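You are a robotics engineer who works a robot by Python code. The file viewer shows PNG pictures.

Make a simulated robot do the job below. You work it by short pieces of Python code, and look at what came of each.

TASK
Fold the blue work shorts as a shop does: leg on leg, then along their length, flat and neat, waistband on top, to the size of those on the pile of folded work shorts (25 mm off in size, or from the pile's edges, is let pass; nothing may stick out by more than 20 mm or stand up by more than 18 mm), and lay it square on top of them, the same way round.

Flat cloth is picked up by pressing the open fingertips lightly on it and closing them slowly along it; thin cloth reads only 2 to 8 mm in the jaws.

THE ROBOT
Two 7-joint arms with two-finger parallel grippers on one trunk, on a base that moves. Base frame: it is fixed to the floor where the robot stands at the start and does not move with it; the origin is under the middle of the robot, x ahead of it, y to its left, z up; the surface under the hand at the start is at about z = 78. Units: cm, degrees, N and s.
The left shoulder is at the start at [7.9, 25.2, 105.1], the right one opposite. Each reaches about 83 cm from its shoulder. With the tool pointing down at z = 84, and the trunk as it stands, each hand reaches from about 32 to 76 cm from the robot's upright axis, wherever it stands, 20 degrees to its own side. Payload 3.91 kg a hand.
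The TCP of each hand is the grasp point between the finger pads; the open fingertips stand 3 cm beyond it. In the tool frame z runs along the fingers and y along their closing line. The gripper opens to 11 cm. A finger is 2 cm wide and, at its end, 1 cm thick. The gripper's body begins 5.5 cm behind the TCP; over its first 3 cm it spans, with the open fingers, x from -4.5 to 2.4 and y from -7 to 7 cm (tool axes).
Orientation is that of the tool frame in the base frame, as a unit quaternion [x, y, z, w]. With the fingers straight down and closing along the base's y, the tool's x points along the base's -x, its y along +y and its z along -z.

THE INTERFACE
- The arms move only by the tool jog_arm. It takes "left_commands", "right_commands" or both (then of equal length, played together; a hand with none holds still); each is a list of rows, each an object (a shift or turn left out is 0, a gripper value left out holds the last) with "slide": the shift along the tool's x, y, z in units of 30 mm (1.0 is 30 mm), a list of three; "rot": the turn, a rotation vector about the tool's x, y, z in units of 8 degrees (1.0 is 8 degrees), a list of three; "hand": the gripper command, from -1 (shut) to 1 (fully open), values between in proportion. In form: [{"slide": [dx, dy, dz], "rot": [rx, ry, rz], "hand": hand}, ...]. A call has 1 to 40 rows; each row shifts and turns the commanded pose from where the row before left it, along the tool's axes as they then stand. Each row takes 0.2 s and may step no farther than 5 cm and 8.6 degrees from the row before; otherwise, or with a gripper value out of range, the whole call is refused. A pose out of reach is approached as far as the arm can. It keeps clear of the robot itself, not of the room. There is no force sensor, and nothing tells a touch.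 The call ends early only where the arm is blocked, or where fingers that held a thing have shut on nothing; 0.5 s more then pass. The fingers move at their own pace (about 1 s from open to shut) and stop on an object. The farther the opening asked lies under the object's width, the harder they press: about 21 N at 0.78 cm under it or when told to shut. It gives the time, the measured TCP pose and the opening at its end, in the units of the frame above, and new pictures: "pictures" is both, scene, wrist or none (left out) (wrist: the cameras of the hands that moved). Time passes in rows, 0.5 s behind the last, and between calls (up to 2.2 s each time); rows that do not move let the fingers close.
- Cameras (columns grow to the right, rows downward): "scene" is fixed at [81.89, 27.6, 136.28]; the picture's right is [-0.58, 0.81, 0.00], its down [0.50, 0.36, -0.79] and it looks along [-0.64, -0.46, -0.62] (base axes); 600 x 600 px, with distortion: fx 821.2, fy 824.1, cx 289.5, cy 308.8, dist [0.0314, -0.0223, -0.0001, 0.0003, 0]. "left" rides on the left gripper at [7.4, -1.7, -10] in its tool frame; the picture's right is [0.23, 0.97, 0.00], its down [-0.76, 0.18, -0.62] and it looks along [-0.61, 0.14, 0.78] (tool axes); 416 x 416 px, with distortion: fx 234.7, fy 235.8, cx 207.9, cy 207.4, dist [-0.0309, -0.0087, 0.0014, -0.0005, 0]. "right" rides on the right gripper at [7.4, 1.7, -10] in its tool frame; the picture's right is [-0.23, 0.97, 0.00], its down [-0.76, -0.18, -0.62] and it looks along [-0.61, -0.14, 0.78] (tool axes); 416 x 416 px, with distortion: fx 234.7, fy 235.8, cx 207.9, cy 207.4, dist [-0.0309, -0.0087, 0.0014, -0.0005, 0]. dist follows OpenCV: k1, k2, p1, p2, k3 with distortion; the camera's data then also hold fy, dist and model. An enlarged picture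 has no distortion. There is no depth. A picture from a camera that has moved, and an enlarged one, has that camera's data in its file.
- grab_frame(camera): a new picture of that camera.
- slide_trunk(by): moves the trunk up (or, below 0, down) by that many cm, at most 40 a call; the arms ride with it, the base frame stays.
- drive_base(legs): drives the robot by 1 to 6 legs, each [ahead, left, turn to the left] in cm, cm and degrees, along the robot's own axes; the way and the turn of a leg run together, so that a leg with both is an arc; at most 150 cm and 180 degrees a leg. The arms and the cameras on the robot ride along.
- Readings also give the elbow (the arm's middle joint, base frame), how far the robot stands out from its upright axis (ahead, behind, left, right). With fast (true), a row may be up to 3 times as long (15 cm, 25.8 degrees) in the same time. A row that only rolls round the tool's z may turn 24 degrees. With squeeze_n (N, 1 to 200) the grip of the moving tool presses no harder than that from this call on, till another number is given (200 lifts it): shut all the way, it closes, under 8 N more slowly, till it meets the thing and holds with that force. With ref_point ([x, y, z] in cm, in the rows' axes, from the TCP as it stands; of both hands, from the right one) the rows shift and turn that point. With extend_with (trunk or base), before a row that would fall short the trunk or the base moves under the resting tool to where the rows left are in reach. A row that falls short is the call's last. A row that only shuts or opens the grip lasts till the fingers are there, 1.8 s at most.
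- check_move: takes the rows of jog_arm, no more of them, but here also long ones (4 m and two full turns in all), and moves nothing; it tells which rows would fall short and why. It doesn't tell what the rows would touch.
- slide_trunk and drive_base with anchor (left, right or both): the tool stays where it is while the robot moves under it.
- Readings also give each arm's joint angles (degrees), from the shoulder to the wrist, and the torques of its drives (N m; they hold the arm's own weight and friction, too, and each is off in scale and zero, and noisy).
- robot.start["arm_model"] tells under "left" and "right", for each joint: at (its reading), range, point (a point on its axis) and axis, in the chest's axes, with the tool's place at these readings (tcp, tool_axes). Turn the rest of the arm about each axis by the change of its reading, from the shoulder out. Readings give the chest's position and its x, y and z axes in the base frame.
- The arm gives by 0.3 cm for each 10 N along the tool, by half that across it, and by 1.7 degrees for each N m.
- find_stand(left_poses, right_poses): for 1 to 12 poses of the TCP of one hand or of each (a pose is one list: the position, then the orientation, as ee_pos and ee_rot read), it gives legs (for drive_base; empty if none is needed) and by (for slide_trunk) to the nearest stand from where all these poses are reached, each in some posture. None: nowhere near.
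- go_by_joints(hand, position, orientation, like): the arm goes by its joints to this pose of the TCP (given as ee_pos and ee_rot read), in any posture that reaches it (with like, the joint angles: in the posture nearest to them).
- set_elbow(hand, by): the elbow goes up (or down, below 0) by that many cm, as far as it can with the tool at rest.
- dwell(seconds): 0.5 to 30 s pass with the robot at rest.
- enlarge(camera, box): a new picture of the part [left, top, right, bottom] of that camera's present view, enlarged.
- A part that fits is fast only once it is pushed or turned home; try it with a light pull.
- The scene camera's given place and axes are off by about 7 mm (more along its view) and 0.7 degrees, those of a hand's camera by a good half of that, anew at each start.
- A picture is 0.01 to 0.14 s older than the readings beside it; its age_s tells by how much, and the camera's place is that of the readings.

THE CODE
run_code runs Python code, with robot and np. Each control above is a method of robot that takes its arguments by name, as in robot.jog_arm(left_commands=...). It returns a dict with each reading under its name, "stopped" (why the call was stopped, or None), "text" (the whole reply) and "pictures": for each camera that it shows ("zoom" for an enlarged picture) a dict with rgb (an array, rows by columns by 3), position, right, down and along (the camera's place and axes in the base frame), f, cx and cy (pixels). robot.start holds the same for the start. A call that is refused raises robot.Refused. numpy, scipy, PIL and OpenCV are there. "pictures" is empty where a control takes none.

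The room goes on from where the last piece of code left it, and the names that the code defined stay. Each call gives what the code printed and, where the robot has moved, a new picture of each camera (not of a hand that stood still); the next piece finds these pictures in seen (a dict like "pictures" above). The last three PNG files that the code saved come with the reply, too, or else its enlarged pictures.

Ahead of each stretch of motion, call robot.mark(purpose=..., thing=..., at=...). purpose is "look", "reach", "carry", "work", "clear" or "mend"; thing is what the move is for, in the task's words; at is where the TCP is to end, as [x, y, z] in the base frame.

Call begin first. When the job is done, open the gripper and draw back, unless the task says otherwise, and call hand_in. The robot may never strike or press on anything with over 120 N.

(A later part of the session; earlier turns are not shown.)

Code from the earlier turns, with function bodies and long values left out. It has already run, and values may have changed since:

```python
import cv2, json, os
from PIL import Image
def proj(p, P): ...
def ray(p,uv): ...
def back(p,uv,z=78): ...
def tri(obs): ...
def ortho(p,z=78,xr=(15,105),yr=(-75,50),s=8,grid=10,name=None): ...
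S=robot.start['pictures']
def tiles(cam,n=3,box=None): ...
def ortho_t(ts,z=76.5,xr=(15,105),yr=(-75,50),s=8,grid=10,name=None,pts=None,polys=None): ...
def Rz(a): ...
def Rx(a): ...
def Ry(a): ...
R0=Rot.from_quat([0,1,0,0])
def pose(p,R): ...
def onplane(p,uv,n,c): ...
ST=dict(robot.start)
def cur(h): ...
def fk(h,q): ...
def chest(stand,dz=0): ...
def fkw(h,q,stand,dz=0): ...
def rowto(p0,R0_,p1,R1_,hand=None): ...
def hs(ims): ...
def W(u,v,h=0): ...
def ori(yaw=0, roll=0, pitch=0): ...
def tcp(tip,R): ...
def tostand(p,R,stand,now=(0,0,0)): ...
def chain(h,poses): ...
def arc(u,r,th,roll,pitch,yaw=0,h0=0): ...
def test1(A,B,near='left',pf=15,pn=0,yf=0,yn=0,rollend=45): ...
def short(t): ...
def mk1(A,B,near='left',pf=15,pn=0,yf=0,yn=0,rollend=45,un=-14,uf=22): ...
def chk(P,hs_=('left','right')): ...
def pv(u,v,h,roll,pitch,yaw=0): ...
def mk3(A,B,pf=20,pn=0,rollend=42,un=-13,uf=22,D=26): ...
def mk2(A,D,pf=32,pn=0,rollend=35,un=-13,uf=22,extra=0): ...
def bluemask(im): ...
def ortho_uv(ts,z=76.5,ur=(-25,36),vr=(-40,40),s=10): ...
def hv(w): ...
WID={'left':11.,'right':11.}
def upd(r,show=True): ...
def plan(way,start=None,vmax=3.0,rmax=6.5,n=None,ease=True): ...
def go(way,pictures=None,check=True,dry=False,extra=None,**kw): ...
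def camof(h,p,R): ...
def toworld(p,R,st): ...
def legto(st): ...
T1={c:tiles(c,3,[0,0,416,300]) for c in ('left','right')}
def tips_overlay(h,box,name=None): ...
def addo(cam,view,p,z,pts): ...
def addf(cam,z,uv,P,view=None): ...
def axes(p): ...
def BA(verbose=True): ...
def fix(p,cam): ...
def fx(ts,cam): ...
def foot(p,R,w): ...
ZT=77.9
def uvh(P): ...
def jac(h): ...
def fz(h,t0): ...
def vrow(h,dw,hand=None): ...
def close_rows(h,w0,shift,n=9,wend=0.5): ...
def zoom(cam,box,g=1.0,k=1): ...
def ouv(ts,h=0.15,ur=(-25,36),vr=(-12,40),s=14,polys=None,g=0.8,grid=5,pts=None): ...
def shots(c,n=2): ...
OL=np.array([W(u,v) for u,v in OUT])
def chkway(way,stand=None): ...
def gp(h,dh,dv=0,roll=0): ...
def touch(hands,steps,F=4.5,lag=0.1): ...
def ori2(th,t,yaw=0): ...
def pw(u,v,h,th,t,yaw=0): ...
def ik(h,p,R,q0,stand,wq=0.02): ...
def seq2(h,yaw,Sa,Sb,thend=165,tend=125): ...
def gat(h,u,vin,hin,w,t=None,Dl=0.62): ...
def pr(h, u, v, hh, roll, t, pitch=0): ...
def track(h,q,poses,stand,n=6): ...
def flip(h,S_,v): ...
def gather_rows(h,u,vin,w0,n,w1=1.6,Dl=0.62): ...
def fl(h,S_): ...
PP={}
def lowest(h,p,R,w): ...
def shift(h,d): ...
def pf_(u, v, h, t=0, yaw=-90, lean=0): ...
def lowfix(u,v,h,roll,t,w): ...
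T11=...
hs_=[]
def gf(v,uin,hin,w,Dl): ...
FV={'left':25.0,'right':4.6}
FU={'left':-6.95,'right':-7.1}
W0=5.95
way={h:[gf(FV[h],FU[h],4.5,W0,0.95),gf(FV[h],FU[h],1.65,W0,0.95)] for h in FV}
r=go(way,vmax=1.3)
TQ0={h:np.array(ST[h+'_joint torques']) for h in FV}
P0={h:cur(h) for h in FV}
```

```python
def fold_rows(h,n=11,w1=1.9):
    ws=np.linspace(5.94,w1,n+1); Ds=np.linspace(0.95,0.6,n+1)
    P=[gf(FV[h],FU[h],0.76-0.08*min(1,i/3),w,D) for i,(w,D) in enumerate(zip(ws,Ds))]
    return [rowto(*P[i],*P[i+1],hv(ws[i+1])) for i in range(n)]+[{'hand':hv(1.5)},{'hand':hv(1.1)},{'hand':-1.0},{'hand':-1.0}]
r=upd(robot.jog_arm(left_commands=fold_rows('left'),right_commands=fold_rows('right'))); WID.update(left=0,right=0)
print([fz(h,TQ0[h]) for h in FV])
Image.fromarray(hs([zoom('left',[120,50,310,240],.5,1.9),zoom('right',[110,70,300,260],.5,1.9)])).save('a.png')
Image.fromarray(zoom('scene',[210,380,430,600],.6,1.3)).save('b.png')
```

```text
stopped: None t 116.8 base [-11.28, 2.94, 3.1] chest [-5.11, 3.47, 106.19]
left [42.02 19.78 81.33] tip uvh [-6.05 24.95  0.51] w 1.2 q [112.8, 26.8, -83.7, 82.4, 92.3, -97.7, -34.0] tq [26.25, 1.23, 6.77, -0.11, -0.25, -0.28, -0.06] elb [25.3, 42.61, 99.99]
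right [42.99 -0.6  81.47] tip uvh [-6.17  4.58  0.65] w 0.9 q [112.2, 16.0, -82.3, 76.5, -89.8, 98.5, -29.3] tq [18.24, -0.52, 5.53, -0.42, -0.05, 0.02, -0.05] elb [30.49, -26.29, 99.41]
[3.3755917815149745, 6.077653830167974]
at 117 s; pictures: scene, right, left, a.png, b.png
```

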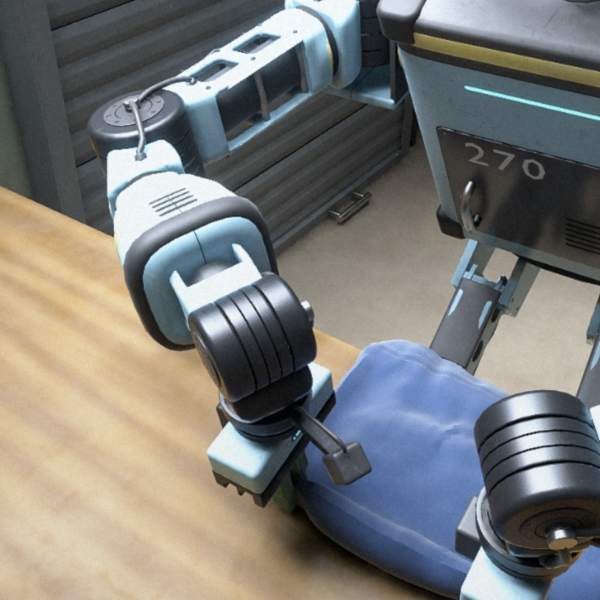

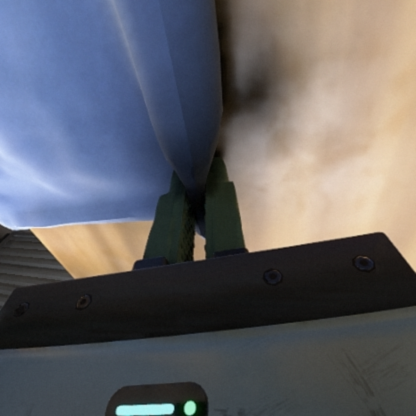

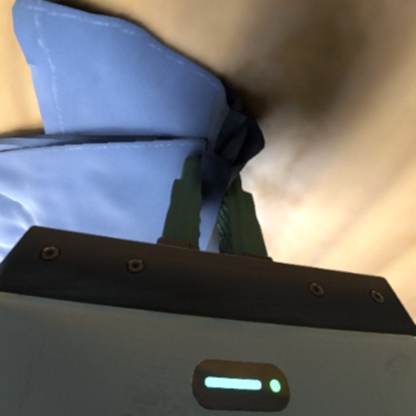

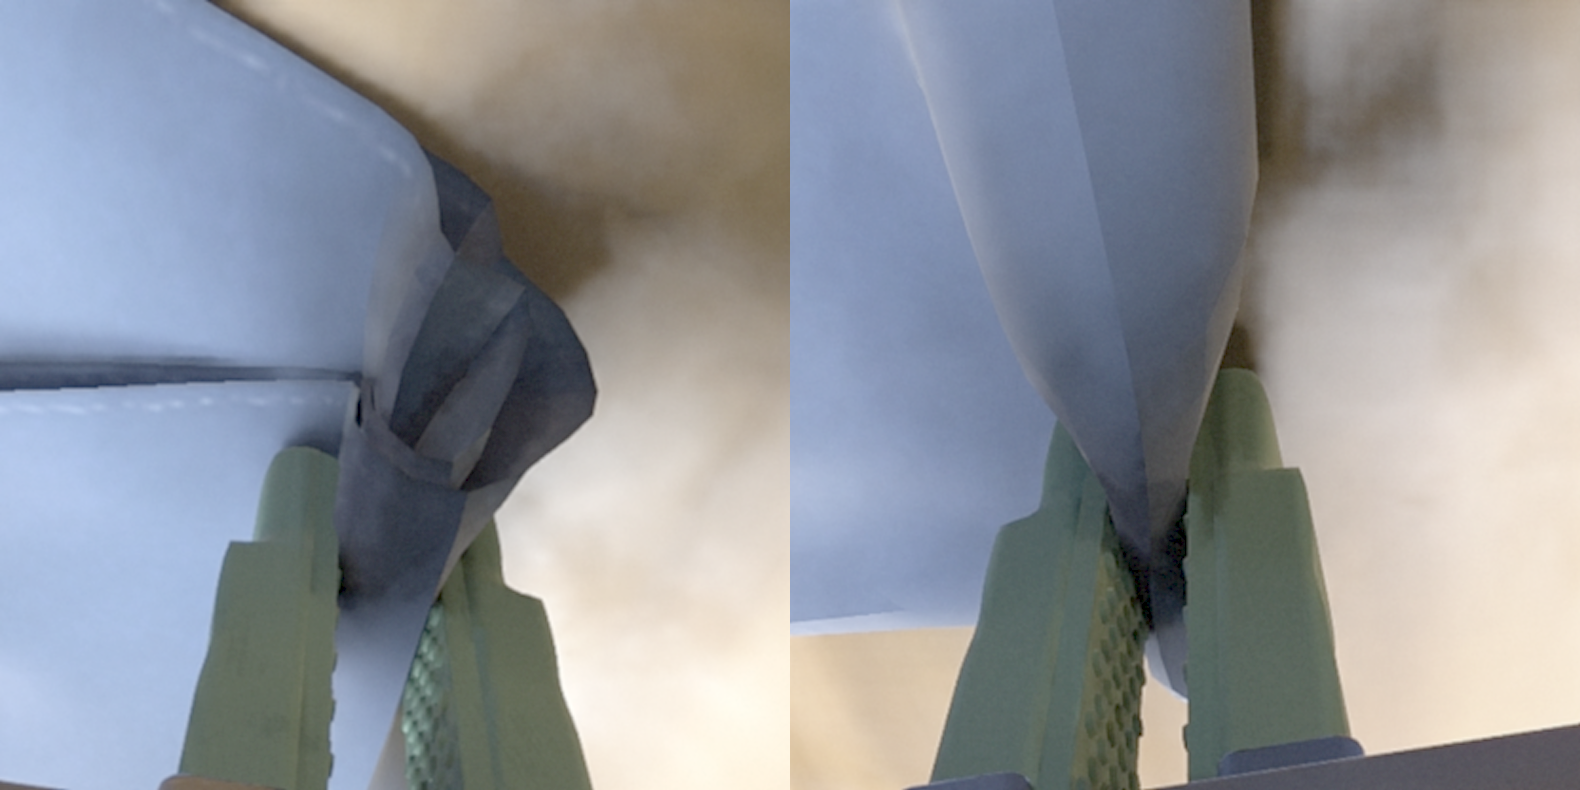

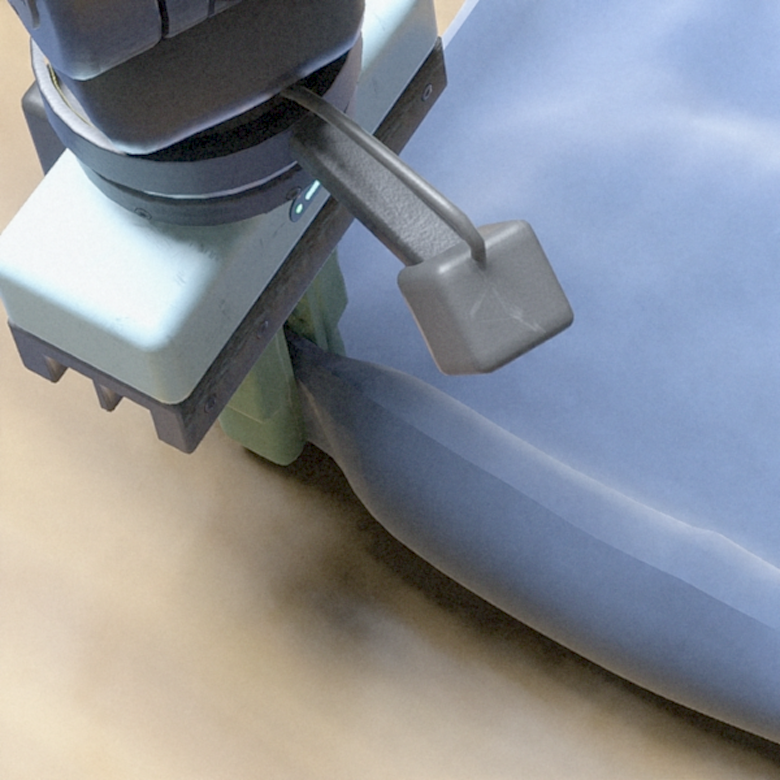

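```python
robot.mark(purpose='carry',thing='folded blue work shorts, onto the pile',at=[75.0,-45.0,85.0])
way={h:[pf_(-6.1,FV[h],3.5,13),pf_(-6.5,FV[h]+(-0.1 if h=='left' else 0.1),10,10)] for h in FV}
r=go(way,vmax=1.4)
Image.fromarray(hs([zoom('left',[60,0,330,270],.5,1.9),zoom('right',[60,0,330,270],.5,1.9)])).save('a.png')
Image.fromarray(zoom('scene',[200,250,550,600],.6,1.5)).save('b.png')
```

```text
stopped: None t 119.2 base [-11.28, 2.94, 3.1] chest [-5.05, 3.51, 106.24]
left [41.43 19.69 90.75] tip uvh [-6.46 24.93  9.9 ] w 1.18 q [123.8, 28.4, -84.1, 87.6, 99.2, -101.7, -29.0] tq [27.9, 0.19, 7.86, -1.08, -0.08, -0.18, -0.11] elb [25.31, 43.51, 106.0]
right [42.53 -0.43 90.57] tip uvh [-6.47  4.77  9.72] w 0.82 q [122.3, 17.4, -81.9, 81.0, -82.6, 102.0, -25.2] tq [21.22, 0.37, 7.94, -0.45, 0.06, 0.11, 0.02] elb [30.89, -27.0, 105.31]
 err left [ 0.04  0.02 -0.1 ] [0.28 0.07 0.08]
 err right [ 0.03  0.07 -0.28] [0.12 0.07 0.09]
at 119 s; pictures: scene, right, left, a.png, b.png
```

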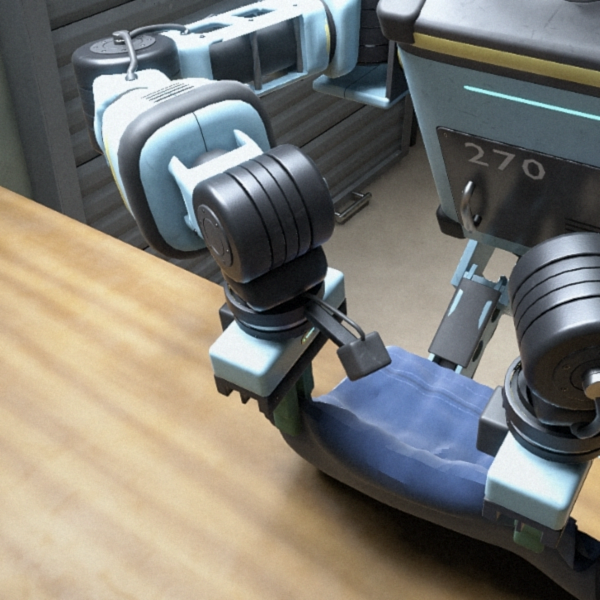

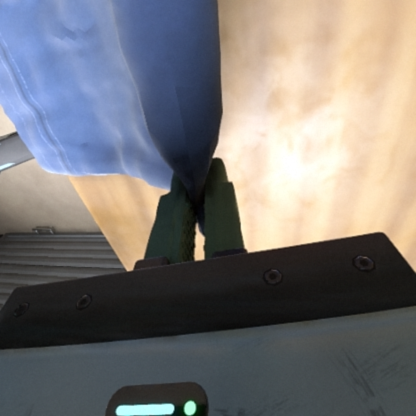

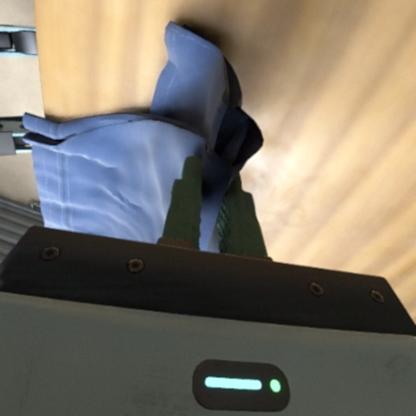

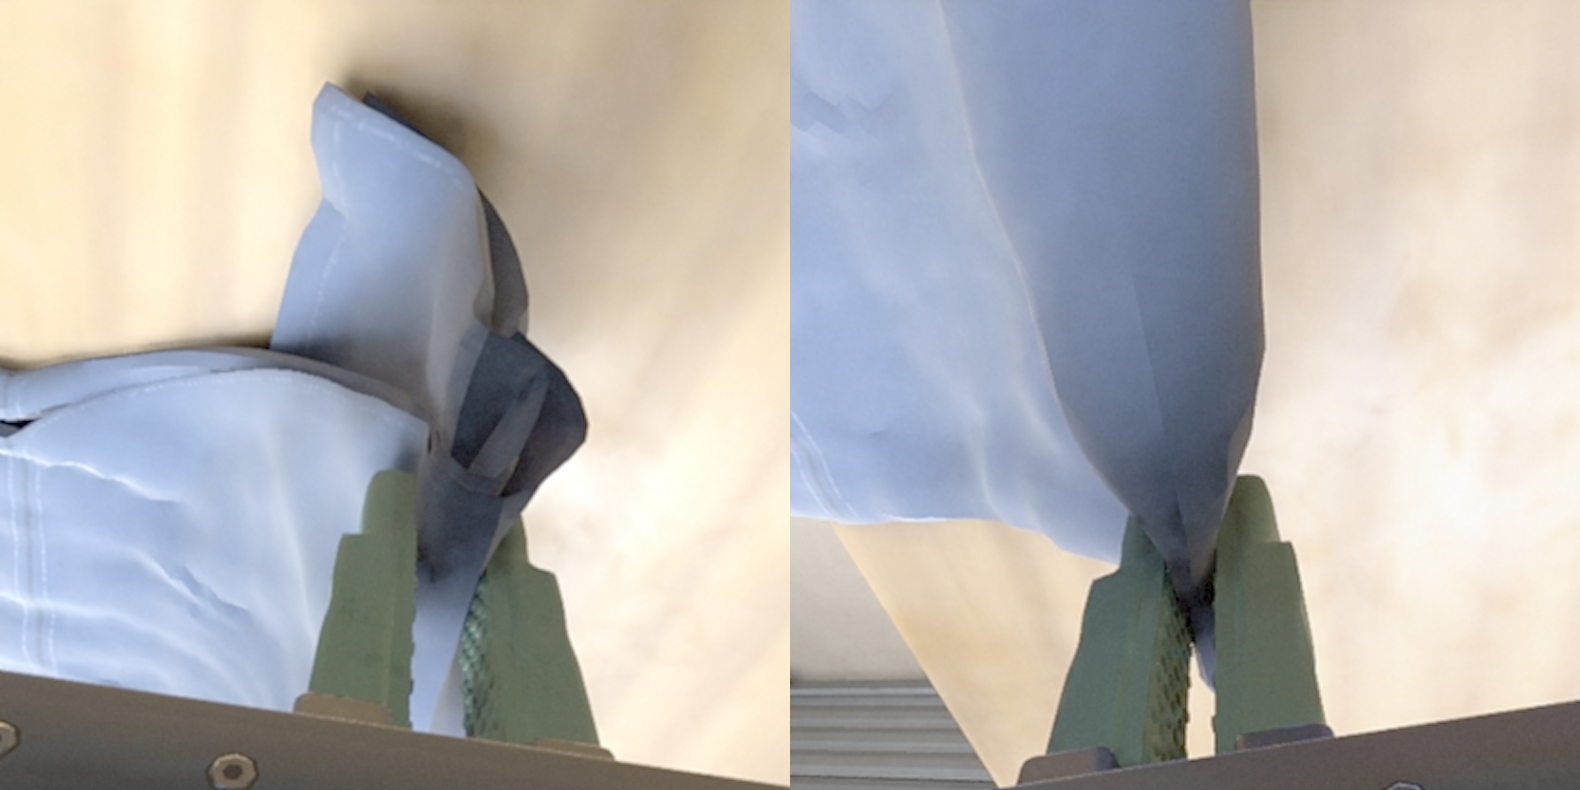

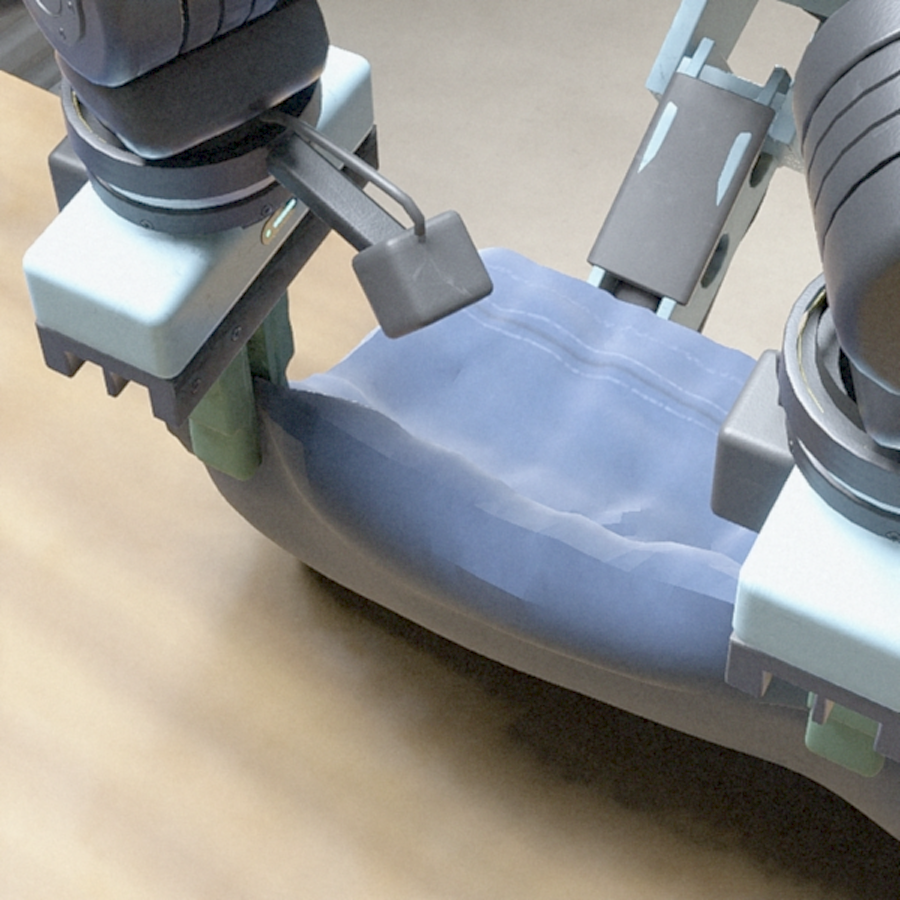

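```python
ortho_t(fx(T1['right'],'right'),z=77.65,xr=(40,125),yr=(-130,-40),s=8,grid=10,name='a.png')
Image.fromarray(ortho(fix(S['scene'],'scene'),z=0,xr=(-140,-30),yr=(-130,-60),s=8)).save('b.png')
pR=fix(seen['right'],'right'); print('table edge',back(pR,[(85,199),(110,240)],77.65).round(1),'shutter foot',back(pR,[(5,238),(80,237)],0).round(1))
PA=0.7
def pp(x,side,z,t=0):
    # pile frame: x along the pile from the base origin, grips 20.2 apart
    R=Rz(PA)*Ry(t)*Rz(-90)*R0
    y=(-45.3 if side=='left' else -65.45)+(x-75)*np.tan(np.radians(PA))
    tip=np.array([x-(y+55.4)*np.tan(np.radians(PA)),y,z]); return tcp(tip,R),R
now=ST['robot x, y, heading']
for Sp in [(12.5,-46,-3),(14,-40,-10),(15,-36,-14)]:
    print(Sp)
    for h in FV:
        Wp=[pp(46,h,107.5,0),pp(55,h,98,0),pp(66,h,89,5),pp(74.5,h,82.5,14)]
        pts_=[pf_(-8,FV[h],20,4)]+[tostand(*a,Sp,now) for a in Wp]; PP[h]=pts_
        o=track(h,np.array(ST[h+'_joint angles']),pts_,now)
        for q,e,pts in o[1:]:
            el=Rz(Sp[2]-now[2]).apply(pts[3]-[now[0],now[1],0])+[Sp[0],Sp[1],0]
            print('  ',h,q.round(),round(e,2),'elb',el.round())
    print(chk(PP))
```

```text
table edge [[ 21.4  -9.3  77.6]
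 [ 21.3 -17.7  77.6]] shutter foot [[-169.5 -103.4    0. ]
 [ -89.2 -101.1    0. ]]
(12.5, -46, -3)
   left [ 149.   16.  -71.  109.  123. -104.   15.] 0.0 elb [ 51. -17. 121.]
   left [138.  18. -81. 105. 108. -99.   3.] 0.0 elb [ 53. -15. 114.]
   left [128.  14. -88.  82.  99. -96. -18.] 0.0 elb [ 55. -18. 108.]
   left [122.  -2. -91.  35.  99. -99. -48.] 0.0 elb [ 55. -27. 104.]
   right [143.  42. -63. 121. -54. 114.  -3.] 0.0 elb [ 42. -93. 115.]
   right [130.  41. -72. 115. -74. 108. -16.] 0.0 elb [ 45. -93. 110.]
   right [122.  32. -79.  89. -86. 103. -36.] 0.0 elb [ 48. -88. 105.]
   right [119.  13. -84.  46. -89. 104. -60.] 0.0 elb [ 52. -78. 103.]
OK
(14, -40, -10)
   left [ 151.   12.  -72.  107.  124. -102.   24.] 0.0 elb [ 55. -17. 121.]
   left [139.  17. -82. 106. 109. -98.  12.] 0.0 elb [ 58. -15. 115.]
   left [129.  16. -89.  86. 101. -94.  -9.] 0.0 elb [ 59. -16. 109.]
   left [122.   5. -91.  49. 101. -97. -35.] 0.0 elb [ 59. -22. 104.]
   right [143.  45. -65. 119. -56. 115. -15.] 0.0 elb [ 37. -91. 115.]
   right [131.  42. -73. 113. -75. 108. -27.] 0.0 elb [ 40. -90. 110.]
   right [123.  30. -81.  86. -87. 103. -44.] 0.0 elb [ 45. -85. 106.]
   right [120.   7. -86.  37. -90. 104. -70.] 0.0 elb [ 50. -73. 104.]
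left row 2 (row 2: the arm would meet the robot's body; short by 0.8 cm and 0.0 degrees
(15, -36, -14)
   left [ 151.    9.  -73.  105.  123. -102.   28.] 0.0 elb [ 57. -18. 122.]
   left [140.  15. -82. 104. 109. -97.  17.] 0.0 elb [ 61. -16. 115.]
   left [130.  16. -89.  86. 101. -94.  -5.] 0.0 elb [ 62. -15. 109.]
   left [122.   7. -91.  52. 102. -96. -30.] 0.0 elb [ 61. -20. 105.]
   right [144.  47. -67. 117. -57. 115. -24.] 0.0 elb [ 33. -90. 115.]
   right [133.  43. -76. 110. -75. 107. -34.] 0.0 elb [ 37. -88. 110.]
   right [125.  29. -83.  83. -86. 102. -50.] 0.0 elb [ 43. -83. 107.]
   right [121.   3. -88.  29. -89. 103. -78.] 0.01 elb [ 49. -69. 104.]
left row 2 (row 2: the arm would meet the robot's body; short by 1.0 cm and 1.0 degrees
at 119 s; pictures: scene, a.png, b.png
```

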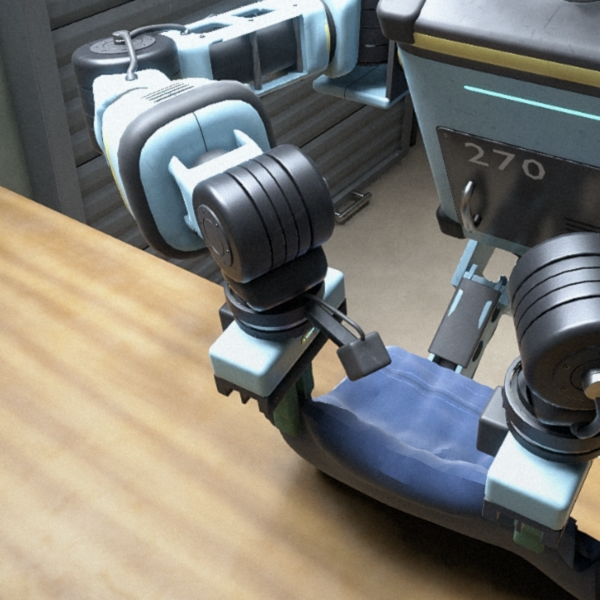

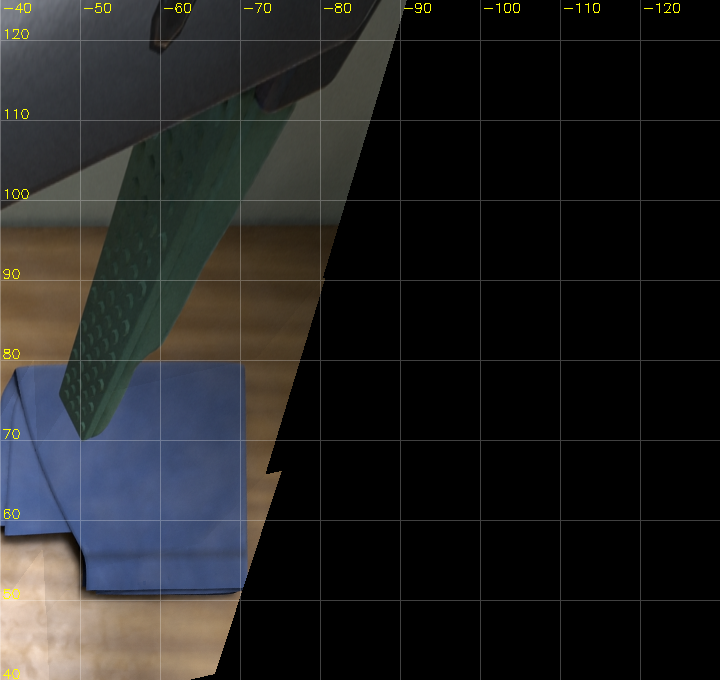

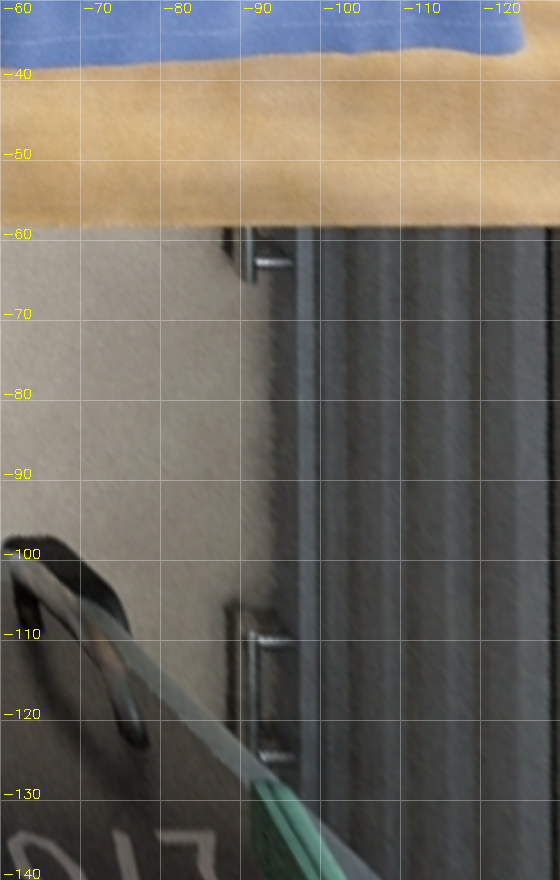

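```python
import inspect
a=robot.grab_frame(camera='scene')['pictures']['scene']['rgb']
b=robot.grab_frame(camera='left')['pictures']['left']['rgb']
c=robot.grab_frame(camera='right')['pictures']['right']['rgb']
Image.fromarray(hs([a,b,c])).save('now.png')
im=ortho_t(fx(T1['right'],'right'),z=80,xr=(15,105),yr=(-110,-10),s=8,name='pile.png')
```

```text
at 119 s; pictures: now.png, pile.png
```

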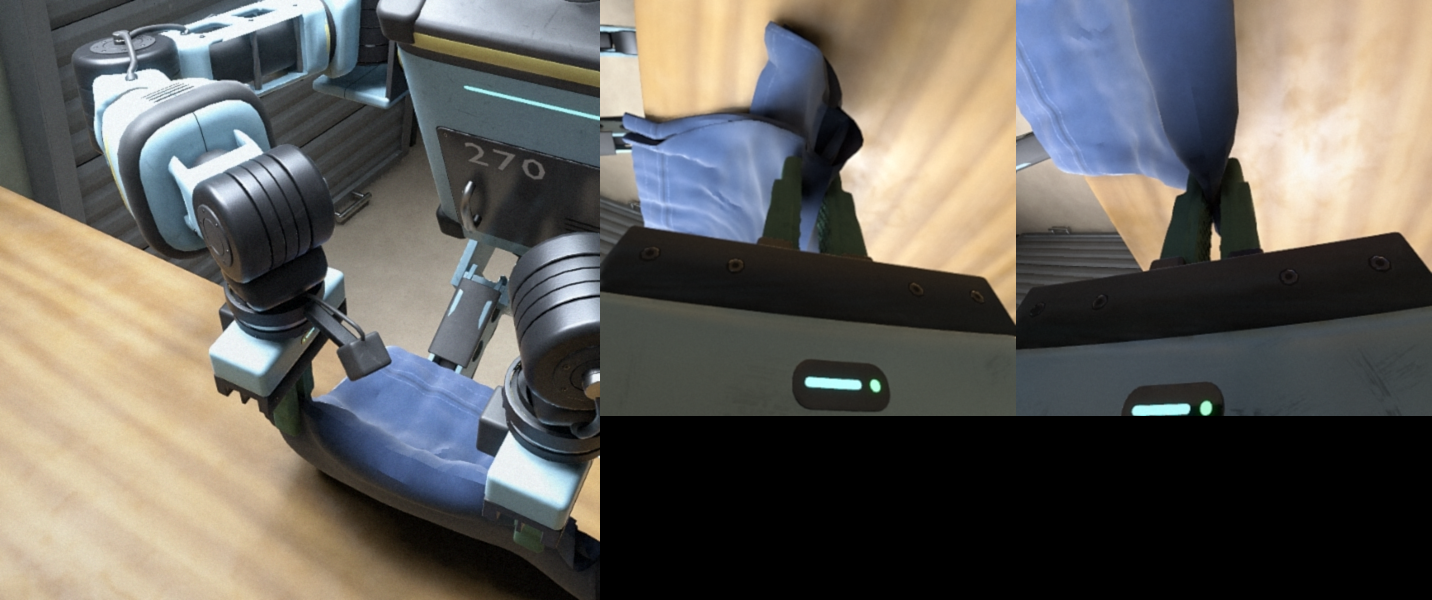

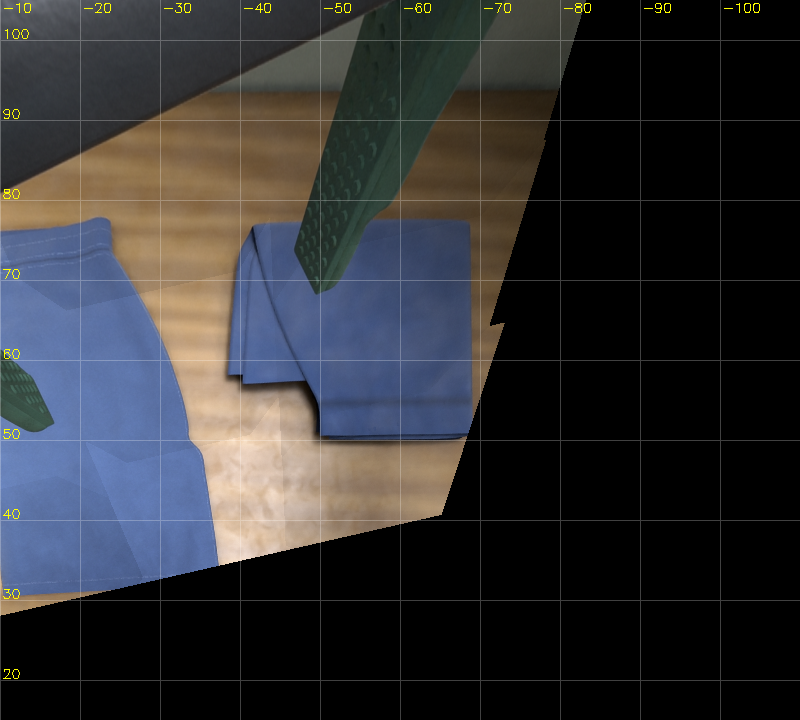

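```python
now=tuple(ST['robot x, y, heading'])
def ptsl(x0=47):
    return {h:[pp(x0,h,107.5,0),pp(55,h,98,0),pp(66,h,89,5),pp(74.5,h,82.5,14)] for h in('left','right')}
def evalstand(S,x0=47):
    P=ptsl(x0); res={}
    for h in('left','right'):
        q=np.array(ST[h+'_joint angles'])
        pre=[pf_(-8,FV[h],20,4),tostand(*P[h][0],S,now)]
        o=track(h,q,pre,now,n=4)
        o2=track(h,o[-1][0],P[h],S,n=3)
        res[h]=(max(a[1] for a in o+o2),[round(a[0][3]) for a in o2],[a[2][3].round(0).tolist() for a in (o2[0],o2[-1])],min(a[2][3][1] for a in o2), np.round(o2[0][0]).tolist())
    return res
for S in [(12,-42,-5),(12,-38,-10),(12,-34,-10),(12,-30,-15),(14,-34,-5),(16,-36,-5),(16,-30,-10),(16,-26,-20),(14,-28,-25),(12,-38,0),(16,-38,0)]:
    r=evalstand(S,48)
    print(S)
    for h in r: print('   ',h,round(r[h][0],2),r[h][1],r[h][2],round(r[h][3],1),r[h][4])
```

```text
(12, -42, -5)
    left 0.02 [101, 100, 77, 23] [[52.0, -16.0, 120.0], [53.0, -29.0, 104.0]] -29.0 [148.0, 11.0, -73.0, 101.0, 120.0, -105.0, 13.0]
    right 0.01 [116, 113, 86, 39] [[39.0, -92.0, 115.0], [50.0, -74.0, 104.0]] -91.5 [144.0, 46.0, -68.0, 116.0, -58.0, 115.0, -15.0]
(12, -38, -10)
    left 0.01 [99, 99, 77, 29] [[54.0, -17.0, 120.0], [55.0, -26.0, 104.0]] -26.1 [149.0, 10.0, -74.0, 99.0, 119.0, -105.0, 17.0]
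    right 0.22 [112, 108, 80, 12] [[34.0, -90.0, 115.0], [49.0, -65.0, 104.0]] -89.6 [144.0, 45.0, -71.0, 112.0, -61.0, 115.0, -25.0]
(12, -34, -10)
    left 0.84 [92, 92, 69, 11] [[53.0, -17.0, 120.0], [53.0, -28.0, 105.0]] -28.2 [149.0, 3.0, -74.0, 92.0, 117.0, -105.0, 16.0]
    right 0.35 [111, 107, 79, 11] [[31.0, -88.0, 115.0], [49.0, -63.0, 105.0]] -87.6 [147.0, 51.0, -75.0, 111.0, -61.0, 115.0, -33.0]
(12, -30, -15)
    left 0.78 [88, 89, 68, 11] [[54.0, -17.0, 120.0], [54.0, -27.0, 105.0]] -26.8 [149.0, 2.0, -75.0, 88.0, 116.0, -105.0, 19.0]
    right 2.17 [105, 101, 69, 11] [[28.0, -84.0, 116.0], [46.0, -61.0, 105.0]] -84.4 [147.0, 49.0, -77.0, 105.0, -65.0, 115.0, -42.0]
(14, -34, -5)
    left 1.24 [90, 90, 66, 11] [[53.0, -16.0, 121.0], [52.0, -28.0, 105.0]] -27.6 [150.0, -2.0, -74.0, 90.0, 118.0, -104.0, 15.0]
    right 0.0 [118, 116, 91, 50] [[33.0, -89.0, 115.0], [50.0, -73.0, 105.0]] -88.6 [153.0, 61.0, -78.0, 118.0, -56.0, 115.0, -29.0]
(16, -36, -5)
    left 0.01 [96, 97, 76, 30] [[55.0, -17.0, 121.0], [57.0, -24.0, 105.0]] -24.5 [151.0, 1.0, -73.0, 96.0, 120.0, -102.0, 19.0]
    right 0.0 [122, 121, 97, 60] [[36.0, -90.0, 115.0], [51.0, -77.0, 105.0]] -90.2 [151.0, 59.0, -72.0, 122.0, -53.0, 115.0, -22.0]
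(16, -30, -10)
    left 0.15 [88, 90, 70, 12] [[55.0, -17.0, 121.0], [55.0, -26.0, 104.0]] -26.2 [151.0, -4.0, -74.0, 88.0, 118.0, -103.0, 21.0]
    right 0.0 [116, 114, 89, 46] [[30.0, -86.0, 115.0], [50.0, -71.0, 105.0]] -86.2 [154.0, 61.0, -80.0, 116.0, -58.0, 115.0, -37.0]
(16, -26, -20)
    left 0.0 [89, 92, 76, 39] [[58.0, -18.0, 121.0], [62.0, -20.0, 105.0]] -20.1 [150.0, -0.0, -76.0, 89.0, 118.0, -103.0, 27.0]
    right 1.48 [106, 102, 73, 11] [[26.0, -82.0, 115.0], [48.0, -59.0, 105.0]] -82.1 [148.0, 51.0, -78.0, 106.0, -64.0, 115.0, -49.0]
(14, -28, -25)
    left 0.0 [96, 99, 83, 51] [[60.0, -18.0, 121.0], [64.0, -19.0, 104.0]] -19.0 [150.0, 10.0, -76.0, 96.0, 119.0, -104.0, 29.0]
    right 4.12 [99, 93, 58, 11] [[26.0, -82.0, 116.0], [43.0, -59.0, 105.0]] -81.9 [144.0, 39.0, -75.0, 99.0, -68.0, 115.0, -49.0]
(12, -38, 0)
    left 2.56 [90, 88, 61, 11] [[49.0, -16.0, 120.0], [49.0, -29.0, 105.0]] -28.6 [149.0, -1.0, -73.0, 90.0, 117.0, -105.0, 9.0]
    right 0.0 [120, 118, 93, 52] [[36.0, -90.0, 115.0], [51.0, -76.0, 105.0]] -90.4 [152.0, 60.0, -76.0, 120.0, -55.0, 115.0, -21.0]
(16, -38, 0)
    left 0.23 [96, 96, 73, 15] [[53.0, -16.0, 121.0], [53.0, -29.0, 105.0]] -28.6 [151.0, -1.0, -72.0, 96.0, 120.0, -103.0, 15.0]
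    right 0.0 [126, 125, 103, 69] [[39.0, -91.0, 115.0], [53.0, -80.0, 105.0]] -91.4 [153.0, 62.0, -72.0, 126.0, -50.0, 115.0, -16.0]
at 119 s; pictures: none, as the robot has not moved
```

```python
H=('left','right')
def lay(h,x0=47,z0=106.5,te=14): return [pp(x0,h,z0,0),pp(49.5,h,102.5,0),pp(55,h,97,0),pp(66,h,87.5,6),pp(74.2,h,82.5,te)]
for S in [(16,-31,-11),(16,-32,-10),(15,-32,-11),(17,-30,-12),(17,-32,-10),(18,-31,-11)]:
    P={h:[pf_(-8,FV[h],20,4)]+[tostand(*a,S,now) for a in lay(h)] for h in H}
    print(S,chk(P))
    for h in H:
        q=np.array(ST[h+'_joint angles'])
        o=track(h,q,P[h],now,n=4)
        el=[tostand(a[2][3],R0,now,S)[0].round(1).tolist() for a in o[1:]]
        print('   ',h,round(max(a[1] for a in o),2),[round(a[0][3]) for a in o],min(el,key=lambda e:e[1]))
# room for the base
for xs in (80,86,92,98):
    l=pp(xs,'left',84,14); r=pp(xs,'right',84,14)
    t=robot.find_stand(left_poses=[list(l[0])+list(l[1].as_quat())],right_poses=[list(r[0])+list(r[1].as_quat())])
    print(xs,t['text'][:300])
```

```text
(16, -31, -11) OK
    left 0.01 [92, 94, 96, 94, 74, 32] [58.5, -22.5, 104.6]
    right 0.0 [86, 119, 120, 115, 88, 46] [31.2, -87.4, 112.5]
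(16, -32, -10) OK
    left 0.01 [92, 95, 97, 95, 75, 33] [58.4, -22.6, 104.6]
    right 0.0 [86, 120, 121, 116, 89, 49] [32.2, -88.2, 112.4]
(15, -32, -11) OK
    left 0.01 [92, 95, 97, 94, 74, 30] [57.5, -23.5, 104.6]
    right 0.0 [86, 118, 119, 113, 85, 40] [31.7, -87.8, 112.5]
(17, -30, -12) OK
    left 0.0 [92, 93, 96, 94, 75, 37] [60.2, -21.1, 104.7]
    right 0.0 [86, 120, 120, 115, 89, 48] [30.6, -86.9, 112.6]
(17, -32, -10) left row 2 (row 2: the arm would meet the robot's body; short by 0.7 cm and 0.0 degrees
    left 0.0 [92, 96, 98, 96, 77, 40] [60.0, -21.2, 104.7]
    right 0.0 [86, 122, 123, 118, 92, 54] [32.5, -88.4, 112.4]
(18, -31, -11) left row 2 (row 2: the arm would meet the robot's body; short by 1.4 cm and 1.0 degrees
    left 0.0 [92, 96, 98, 97, 78, 44] [61.6, -20.0, 104.7]
    right 0.0 [86, 122, 123, 119, 93, 56] [31.9, -87.9, 112.4]
80 legs: [[30.0, -67.5, 0.0]]
by: 10.0
86 legs: None
by: None
92 legs: None
by: None
98 legs: None
by: None
at 119 s; pictures: scene
```

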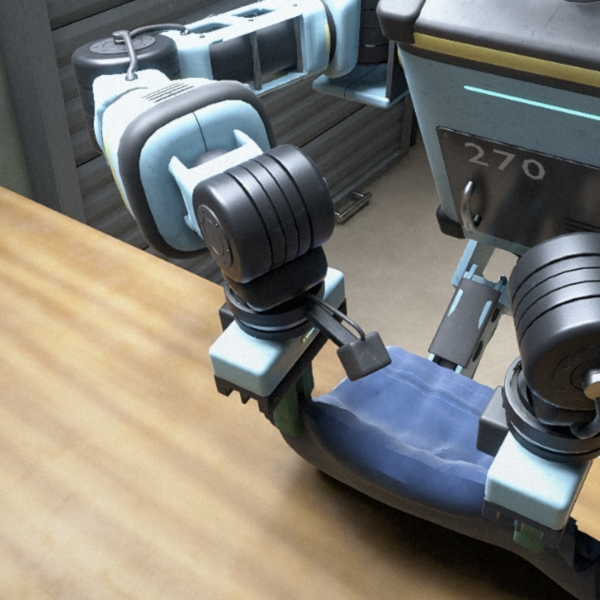

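```python
S=(15.5,-31.3,-11)
way={h:[pf_(-7.5,FV[h]+dv,18,5),pf_(-11,FV[h]+dv-3,27,2),tostand(*lay(h)[0],S,now)] for h,dv in (('left',-0.07),('right',0.17))}
for h in H: print([np.round(a[0],1) for a in way[h]])
pe=(way['left'][-1][0]+way['right'][-1][0])/2
robot.mark(purpose='carry',thing='blue work shorts',at=[float(v) for v in way['right'][-1][0]])
r=go(way,pictures='both',vmax=3.0)
```

```text
[array([40.1, 19.6, 98.9]), array([ 36.6,  16.4, 107.9]), array([ 22.6,  -3.3, 109.5])]
[array([41.2, -0.5, 98.9]), array([ 37.8,  -3.7, 107.9]), array([ 27.8, -22.8, 109.5])]
stopped: None t 123.2 base [-11.28, 2.94, 3.1] chest [-5.06, 3.49, 106.18]
left [ 22.6   -3.33 109.48] tip uvh [-26.     2.95  28.58] w 1.16 q [154.6, -0.2, -78.9, 94.0, 122.4, -96.9, 21.2] tq [19.83, 5.58, 6.39, -3.86, -0.19, -0.04, -0.04] elb [23.5, 27.11, 123.11]
right [ 27.79 -22.74 109.57] tip uvh [-21.9  -16.7   28.67] w 0.8 q [148.5, 59.0, -74.7, 118.3, -58.2, 114.8, -33.7] tq [12.0, -4.21, 5.94, -3.91, -0.1, 0.19, 0.06] elb [16.6, -47.71, 114.31]
 err left [-0.05 -0.   -0.02] [-0.3 -0.2 -0.1]
 err right [-0.01  0.07  0.07] [-0.02  0.16  0.15]
at 123 s; pictures: scene, right, left
```

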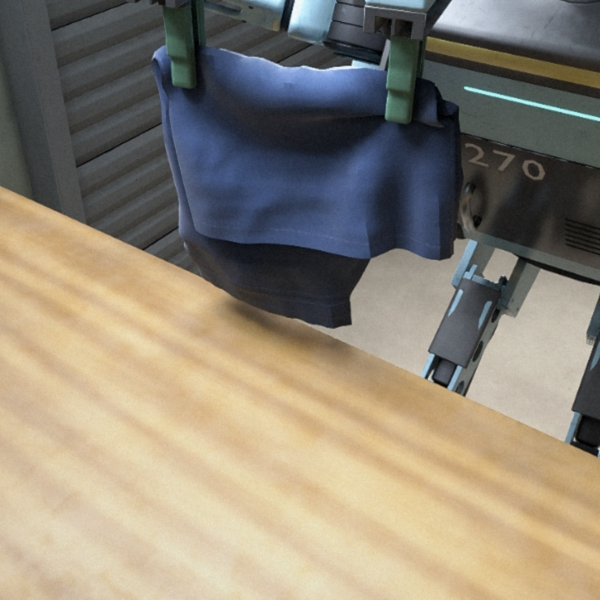

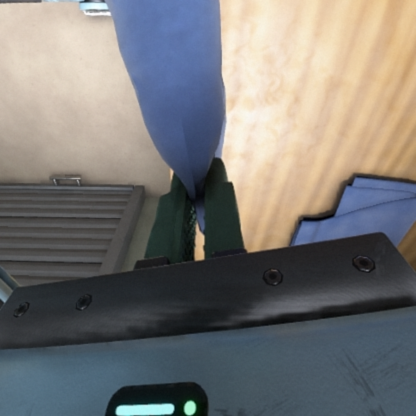

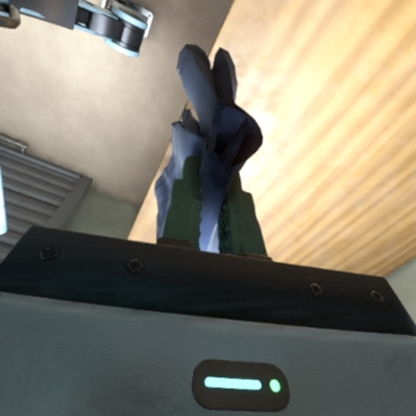

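```python
pl,Rl=cur('left'); pr_,Rr=cur('right')
tl=pl+3*Rl.apply([0,0,1]); tr=pr_+3*Rr.apply([0,0,1])
ev=(tl-tr); ev[2]=0; ev/=np.linalg.norm(ev); en=np.cross(ev,[0,0,1])
ts=fx([robot.enlarge(camera='scene',box=b)['pictures']['zoom'] for b in ([130,20,330,220],[290,20,490,220],[130,160,330,360],[290,160,490,360])],'scene')
def planeview(ts,o,e1,e2,ar,br,s=20):
    A,B=np.meshgrid(np.arange(ar[0],ar[1],1/s),np.arange(br[1],br[0],-1/s))
    P=o+A[...,None]*e1+B[...,None]*e2
    im=np.zeros(A.shape+(3,),np.uint8); best=np.zeros(A.shape)
    for p in ts:
        uv=proj(p,P).astype(np.float32); Hh,Ww=p['rgb'].shape[:2]
        m=np.minimum(np.minimum(uv[...,0],Ww-1-uv[...,0]),np.minimum(uv[...,1],Hh-1-uv[...,1]))
        t=cv2.remap(np.ascontiguousarray(p['rgb']),uv[...,0],uv[...,1],cv2.INTER_LINEAR)
        k=m>best; im[k]=t[k]; best[k]=m[k]
    im=(255*(im/255.)**0.7).astype(np.uint8); ov=im.copy()
    for a in range(int(np.ceil(ar[0]/5)*5),int(ar[1])+1,5):
        c=int((a-ar[0])*s); cv2.line(ov,(c,0),(c,im.shape[0]),(255,255,255),1)
        for q in(im,ov): cv2.putText(q,str(a),(c+2,12),0,0.45,(255,255,0),1)
    for b in range(int(np.ceil(br[0]/5)*5),int(br[1])+1,5):
        r_=int((br[1]-b)*s); cv2.line(ov,(0,r_),(im.shape[1],r_),(255,255,255),1)
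        for q in(im,ov): cv2.putText(q,str(b),(2,r_-2),0,0.45,(255,255,0),1)
    return cv2.addWeighted(im,0.75,ov,0.25,0)
Image.fromarray(planeview(ts,tr,ev,np.array([0,0,1.]),(-9,33),(-30,7),22)).save('hang.png')
print(tl,tr,en)
pL=fix(seen['left'],'left'); 
print('wall foot',back(pL,[[94,190],[140,205]],0), 'table corner',back(pL,[[130,232],[140,210],[385,275]],77.6))
pR=fix(seen['right'],'right')
print(back(pR,[[0,185],[143,186],[145,195],[159,197]],0))
Image.fromarray(hs([zoom('left',[60,20,300,260],0.7),zoom('right',[90,0,416,260],0.8)])).save('hz.png')
```

```text
[ 22.6105837   -3.34574063 106.48005996] [ 27.78158574 -22.7411043  106.570012  ] [ 0.96624852  0.25761172 -0.        ]
wall foot [[-5.99109872e+00 -1.02177215e+02 -1.42108547e-14]
 [ 2.30959380e+01 -1.00125593e+02 -1.42108547e-14]] table corner [[ 20.67453209 -42.33444437  77.6       ]
 [ 20.73329653 -34.28257158  77.6       ]
 [ 94.14632704 -24.0625823   77.6       ]]
[[-9.90720668e+01 -9.66118974e+01  0.00000000e+00]
 [-9.10466886e+00 -9.51821450e+01  0.00000000e+00]
 [-8.78760091e+00 -1.01881157e+02  0.00000000e+00]
 [-1.54710345e-01 -1.03168158e+02  1.42108547e-14]]
at 127 s; pictures: hang.png, hz.png
```

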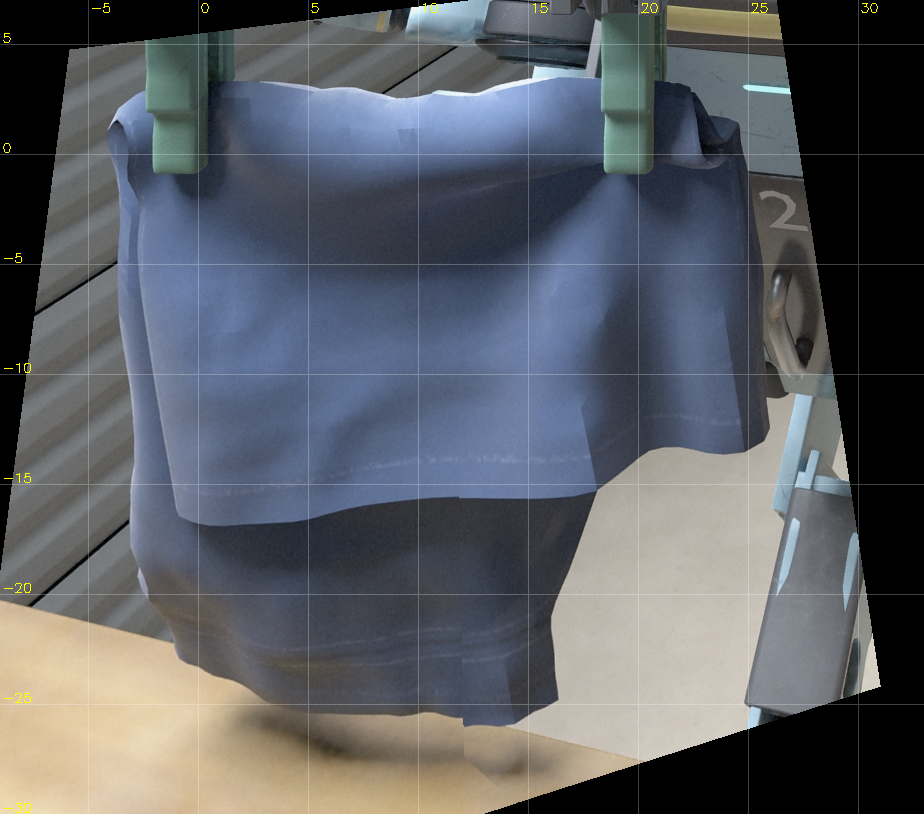

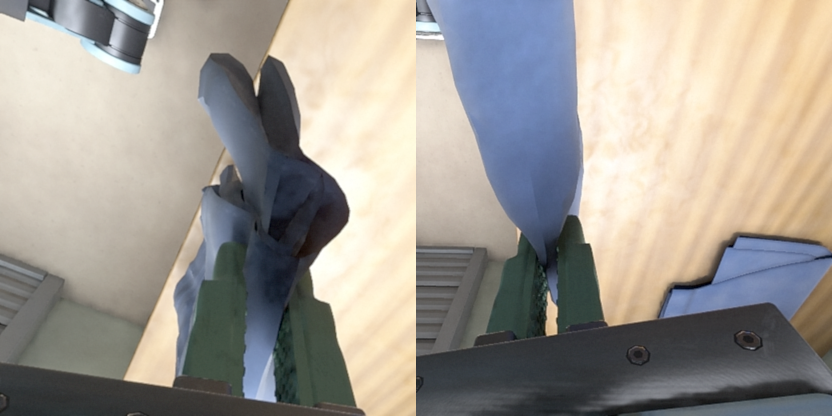

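```python
ts=fx([robot.enlarge(camera='scene',box=b)['pictures']['zoom'] for b in ([130,20,330,220],[290,20,490,220],[130,160,330,360],[290,160,490,360])],'scene')
Image.fromarray(planeview(ts,tr,ev,np.array([0,0,1.]),(-9,33),(-30,7),22)).save('hang.png')
zl=fix(robot.enlarge(camera='left',box=[140,120,240,260])['pictures']['zoom'],'left')
print(zl['rgb'].shape)
im=(255*(zl['rgb']/255.)**0.6).astype(np.uint8); im=cv2.resize(im,None,fx=2,fy=2,interpolation=cv2.INTER_CUBIC)
for off in(-2,0,2):
  for a in(-3,7,16):
    q=proj(zl,tr+a*ev+off*en+[0,0,-25.3])*2; cv2.circle(im,(int(q[0]),int(q[1])),3,(255,0,0) if off==0 else (255,255,0),-1)
Image.fromarray(im).save('hz.png')
```

```text
(416, 416, 3)
at 127 s; pictures: hang.png, hz.png
```

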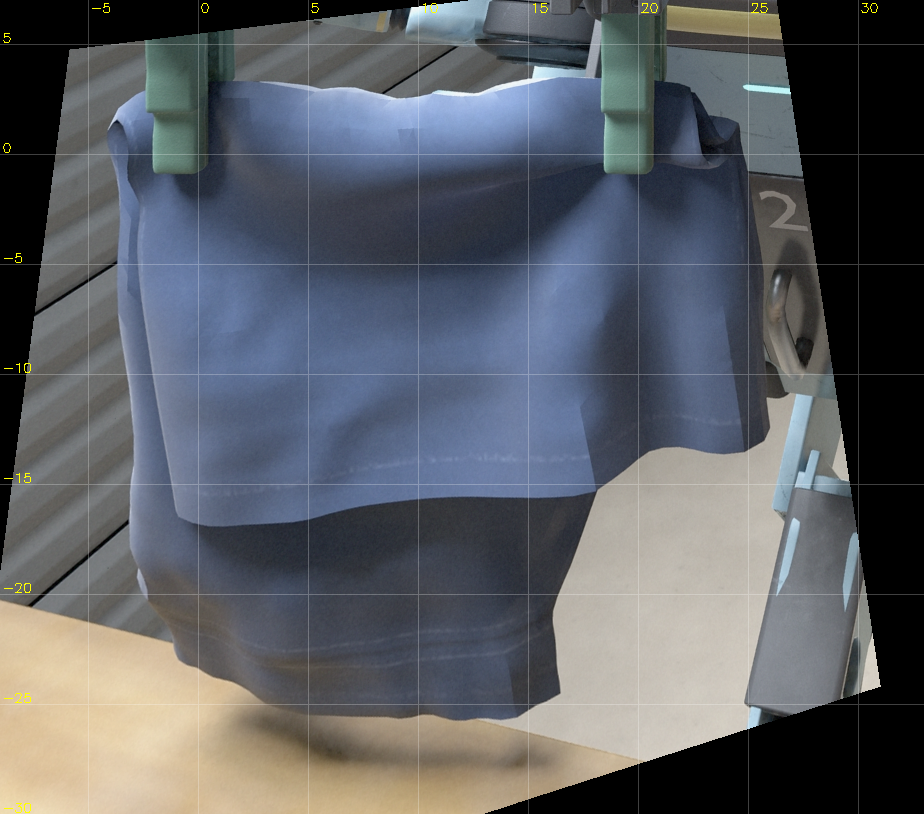

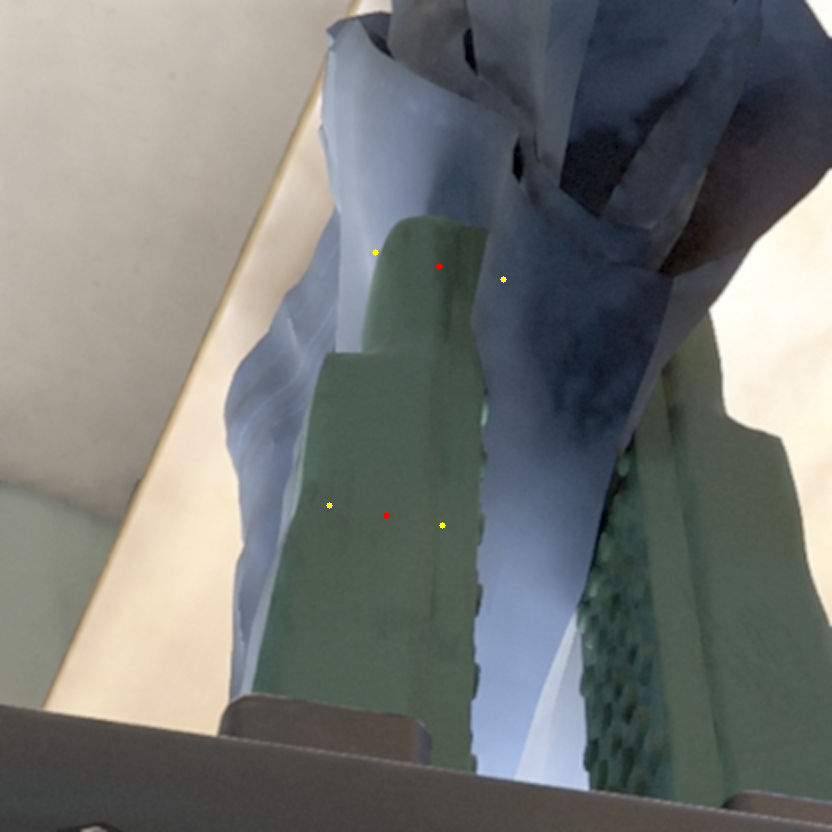

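```python
leg=legto(S); print(leg)
robot.mark(purpose='carry',thing='blue work shorts',at=[float(v) for v in lay('right')[0][0]])
r=upd(robot.drive_base(legs=[leg]))
for h in H:
    p,R=cur(h); print(h,p+3*R.apply([0,0,1]),np.degrees((R*lay(h)[0][1].inv()).as_rotvec()).round(2))
```

```text
[29.14853581749929, -32.39558410481686, -14.1]
stopped: None t 131.2 base [16.34, -31.44, -10.0] chest [22.28, -32.51, 106.15]
left [ 47.7  -45.38 109.45] tip uvh [ -3.26 -40.42  28.55] w 1.16 q [154.5, -0.2, -78.9, 94.0, 122.4, -96.9, 21.3] tq [19.84, 5.63, 6.54, -4.39, -0.07, -0.13, -0.09] elb [55.38, -15.88, 123.0]
right [ 48.44 -65.47 109.51] tip uvh [ -3.62 -60.51  28.61] w 0.8 q [148.4, 59.0, -74.7, 118.2, -58.2, 114.8, -33.8] tq [12.45, -4.02, 6.01, -4.11, -0.02, 0.08, -0.01] elb [31.9, -87.21, 114.3]
left [ 47.70026401 -45.39696888 106.450048  ] [-0.32 -0.    1.08]
right [ 48.43582995 -65.47431406 106.510006  ] [-0.08  0.08  1.24]
at 131 s; pictures: scene, right, left
```

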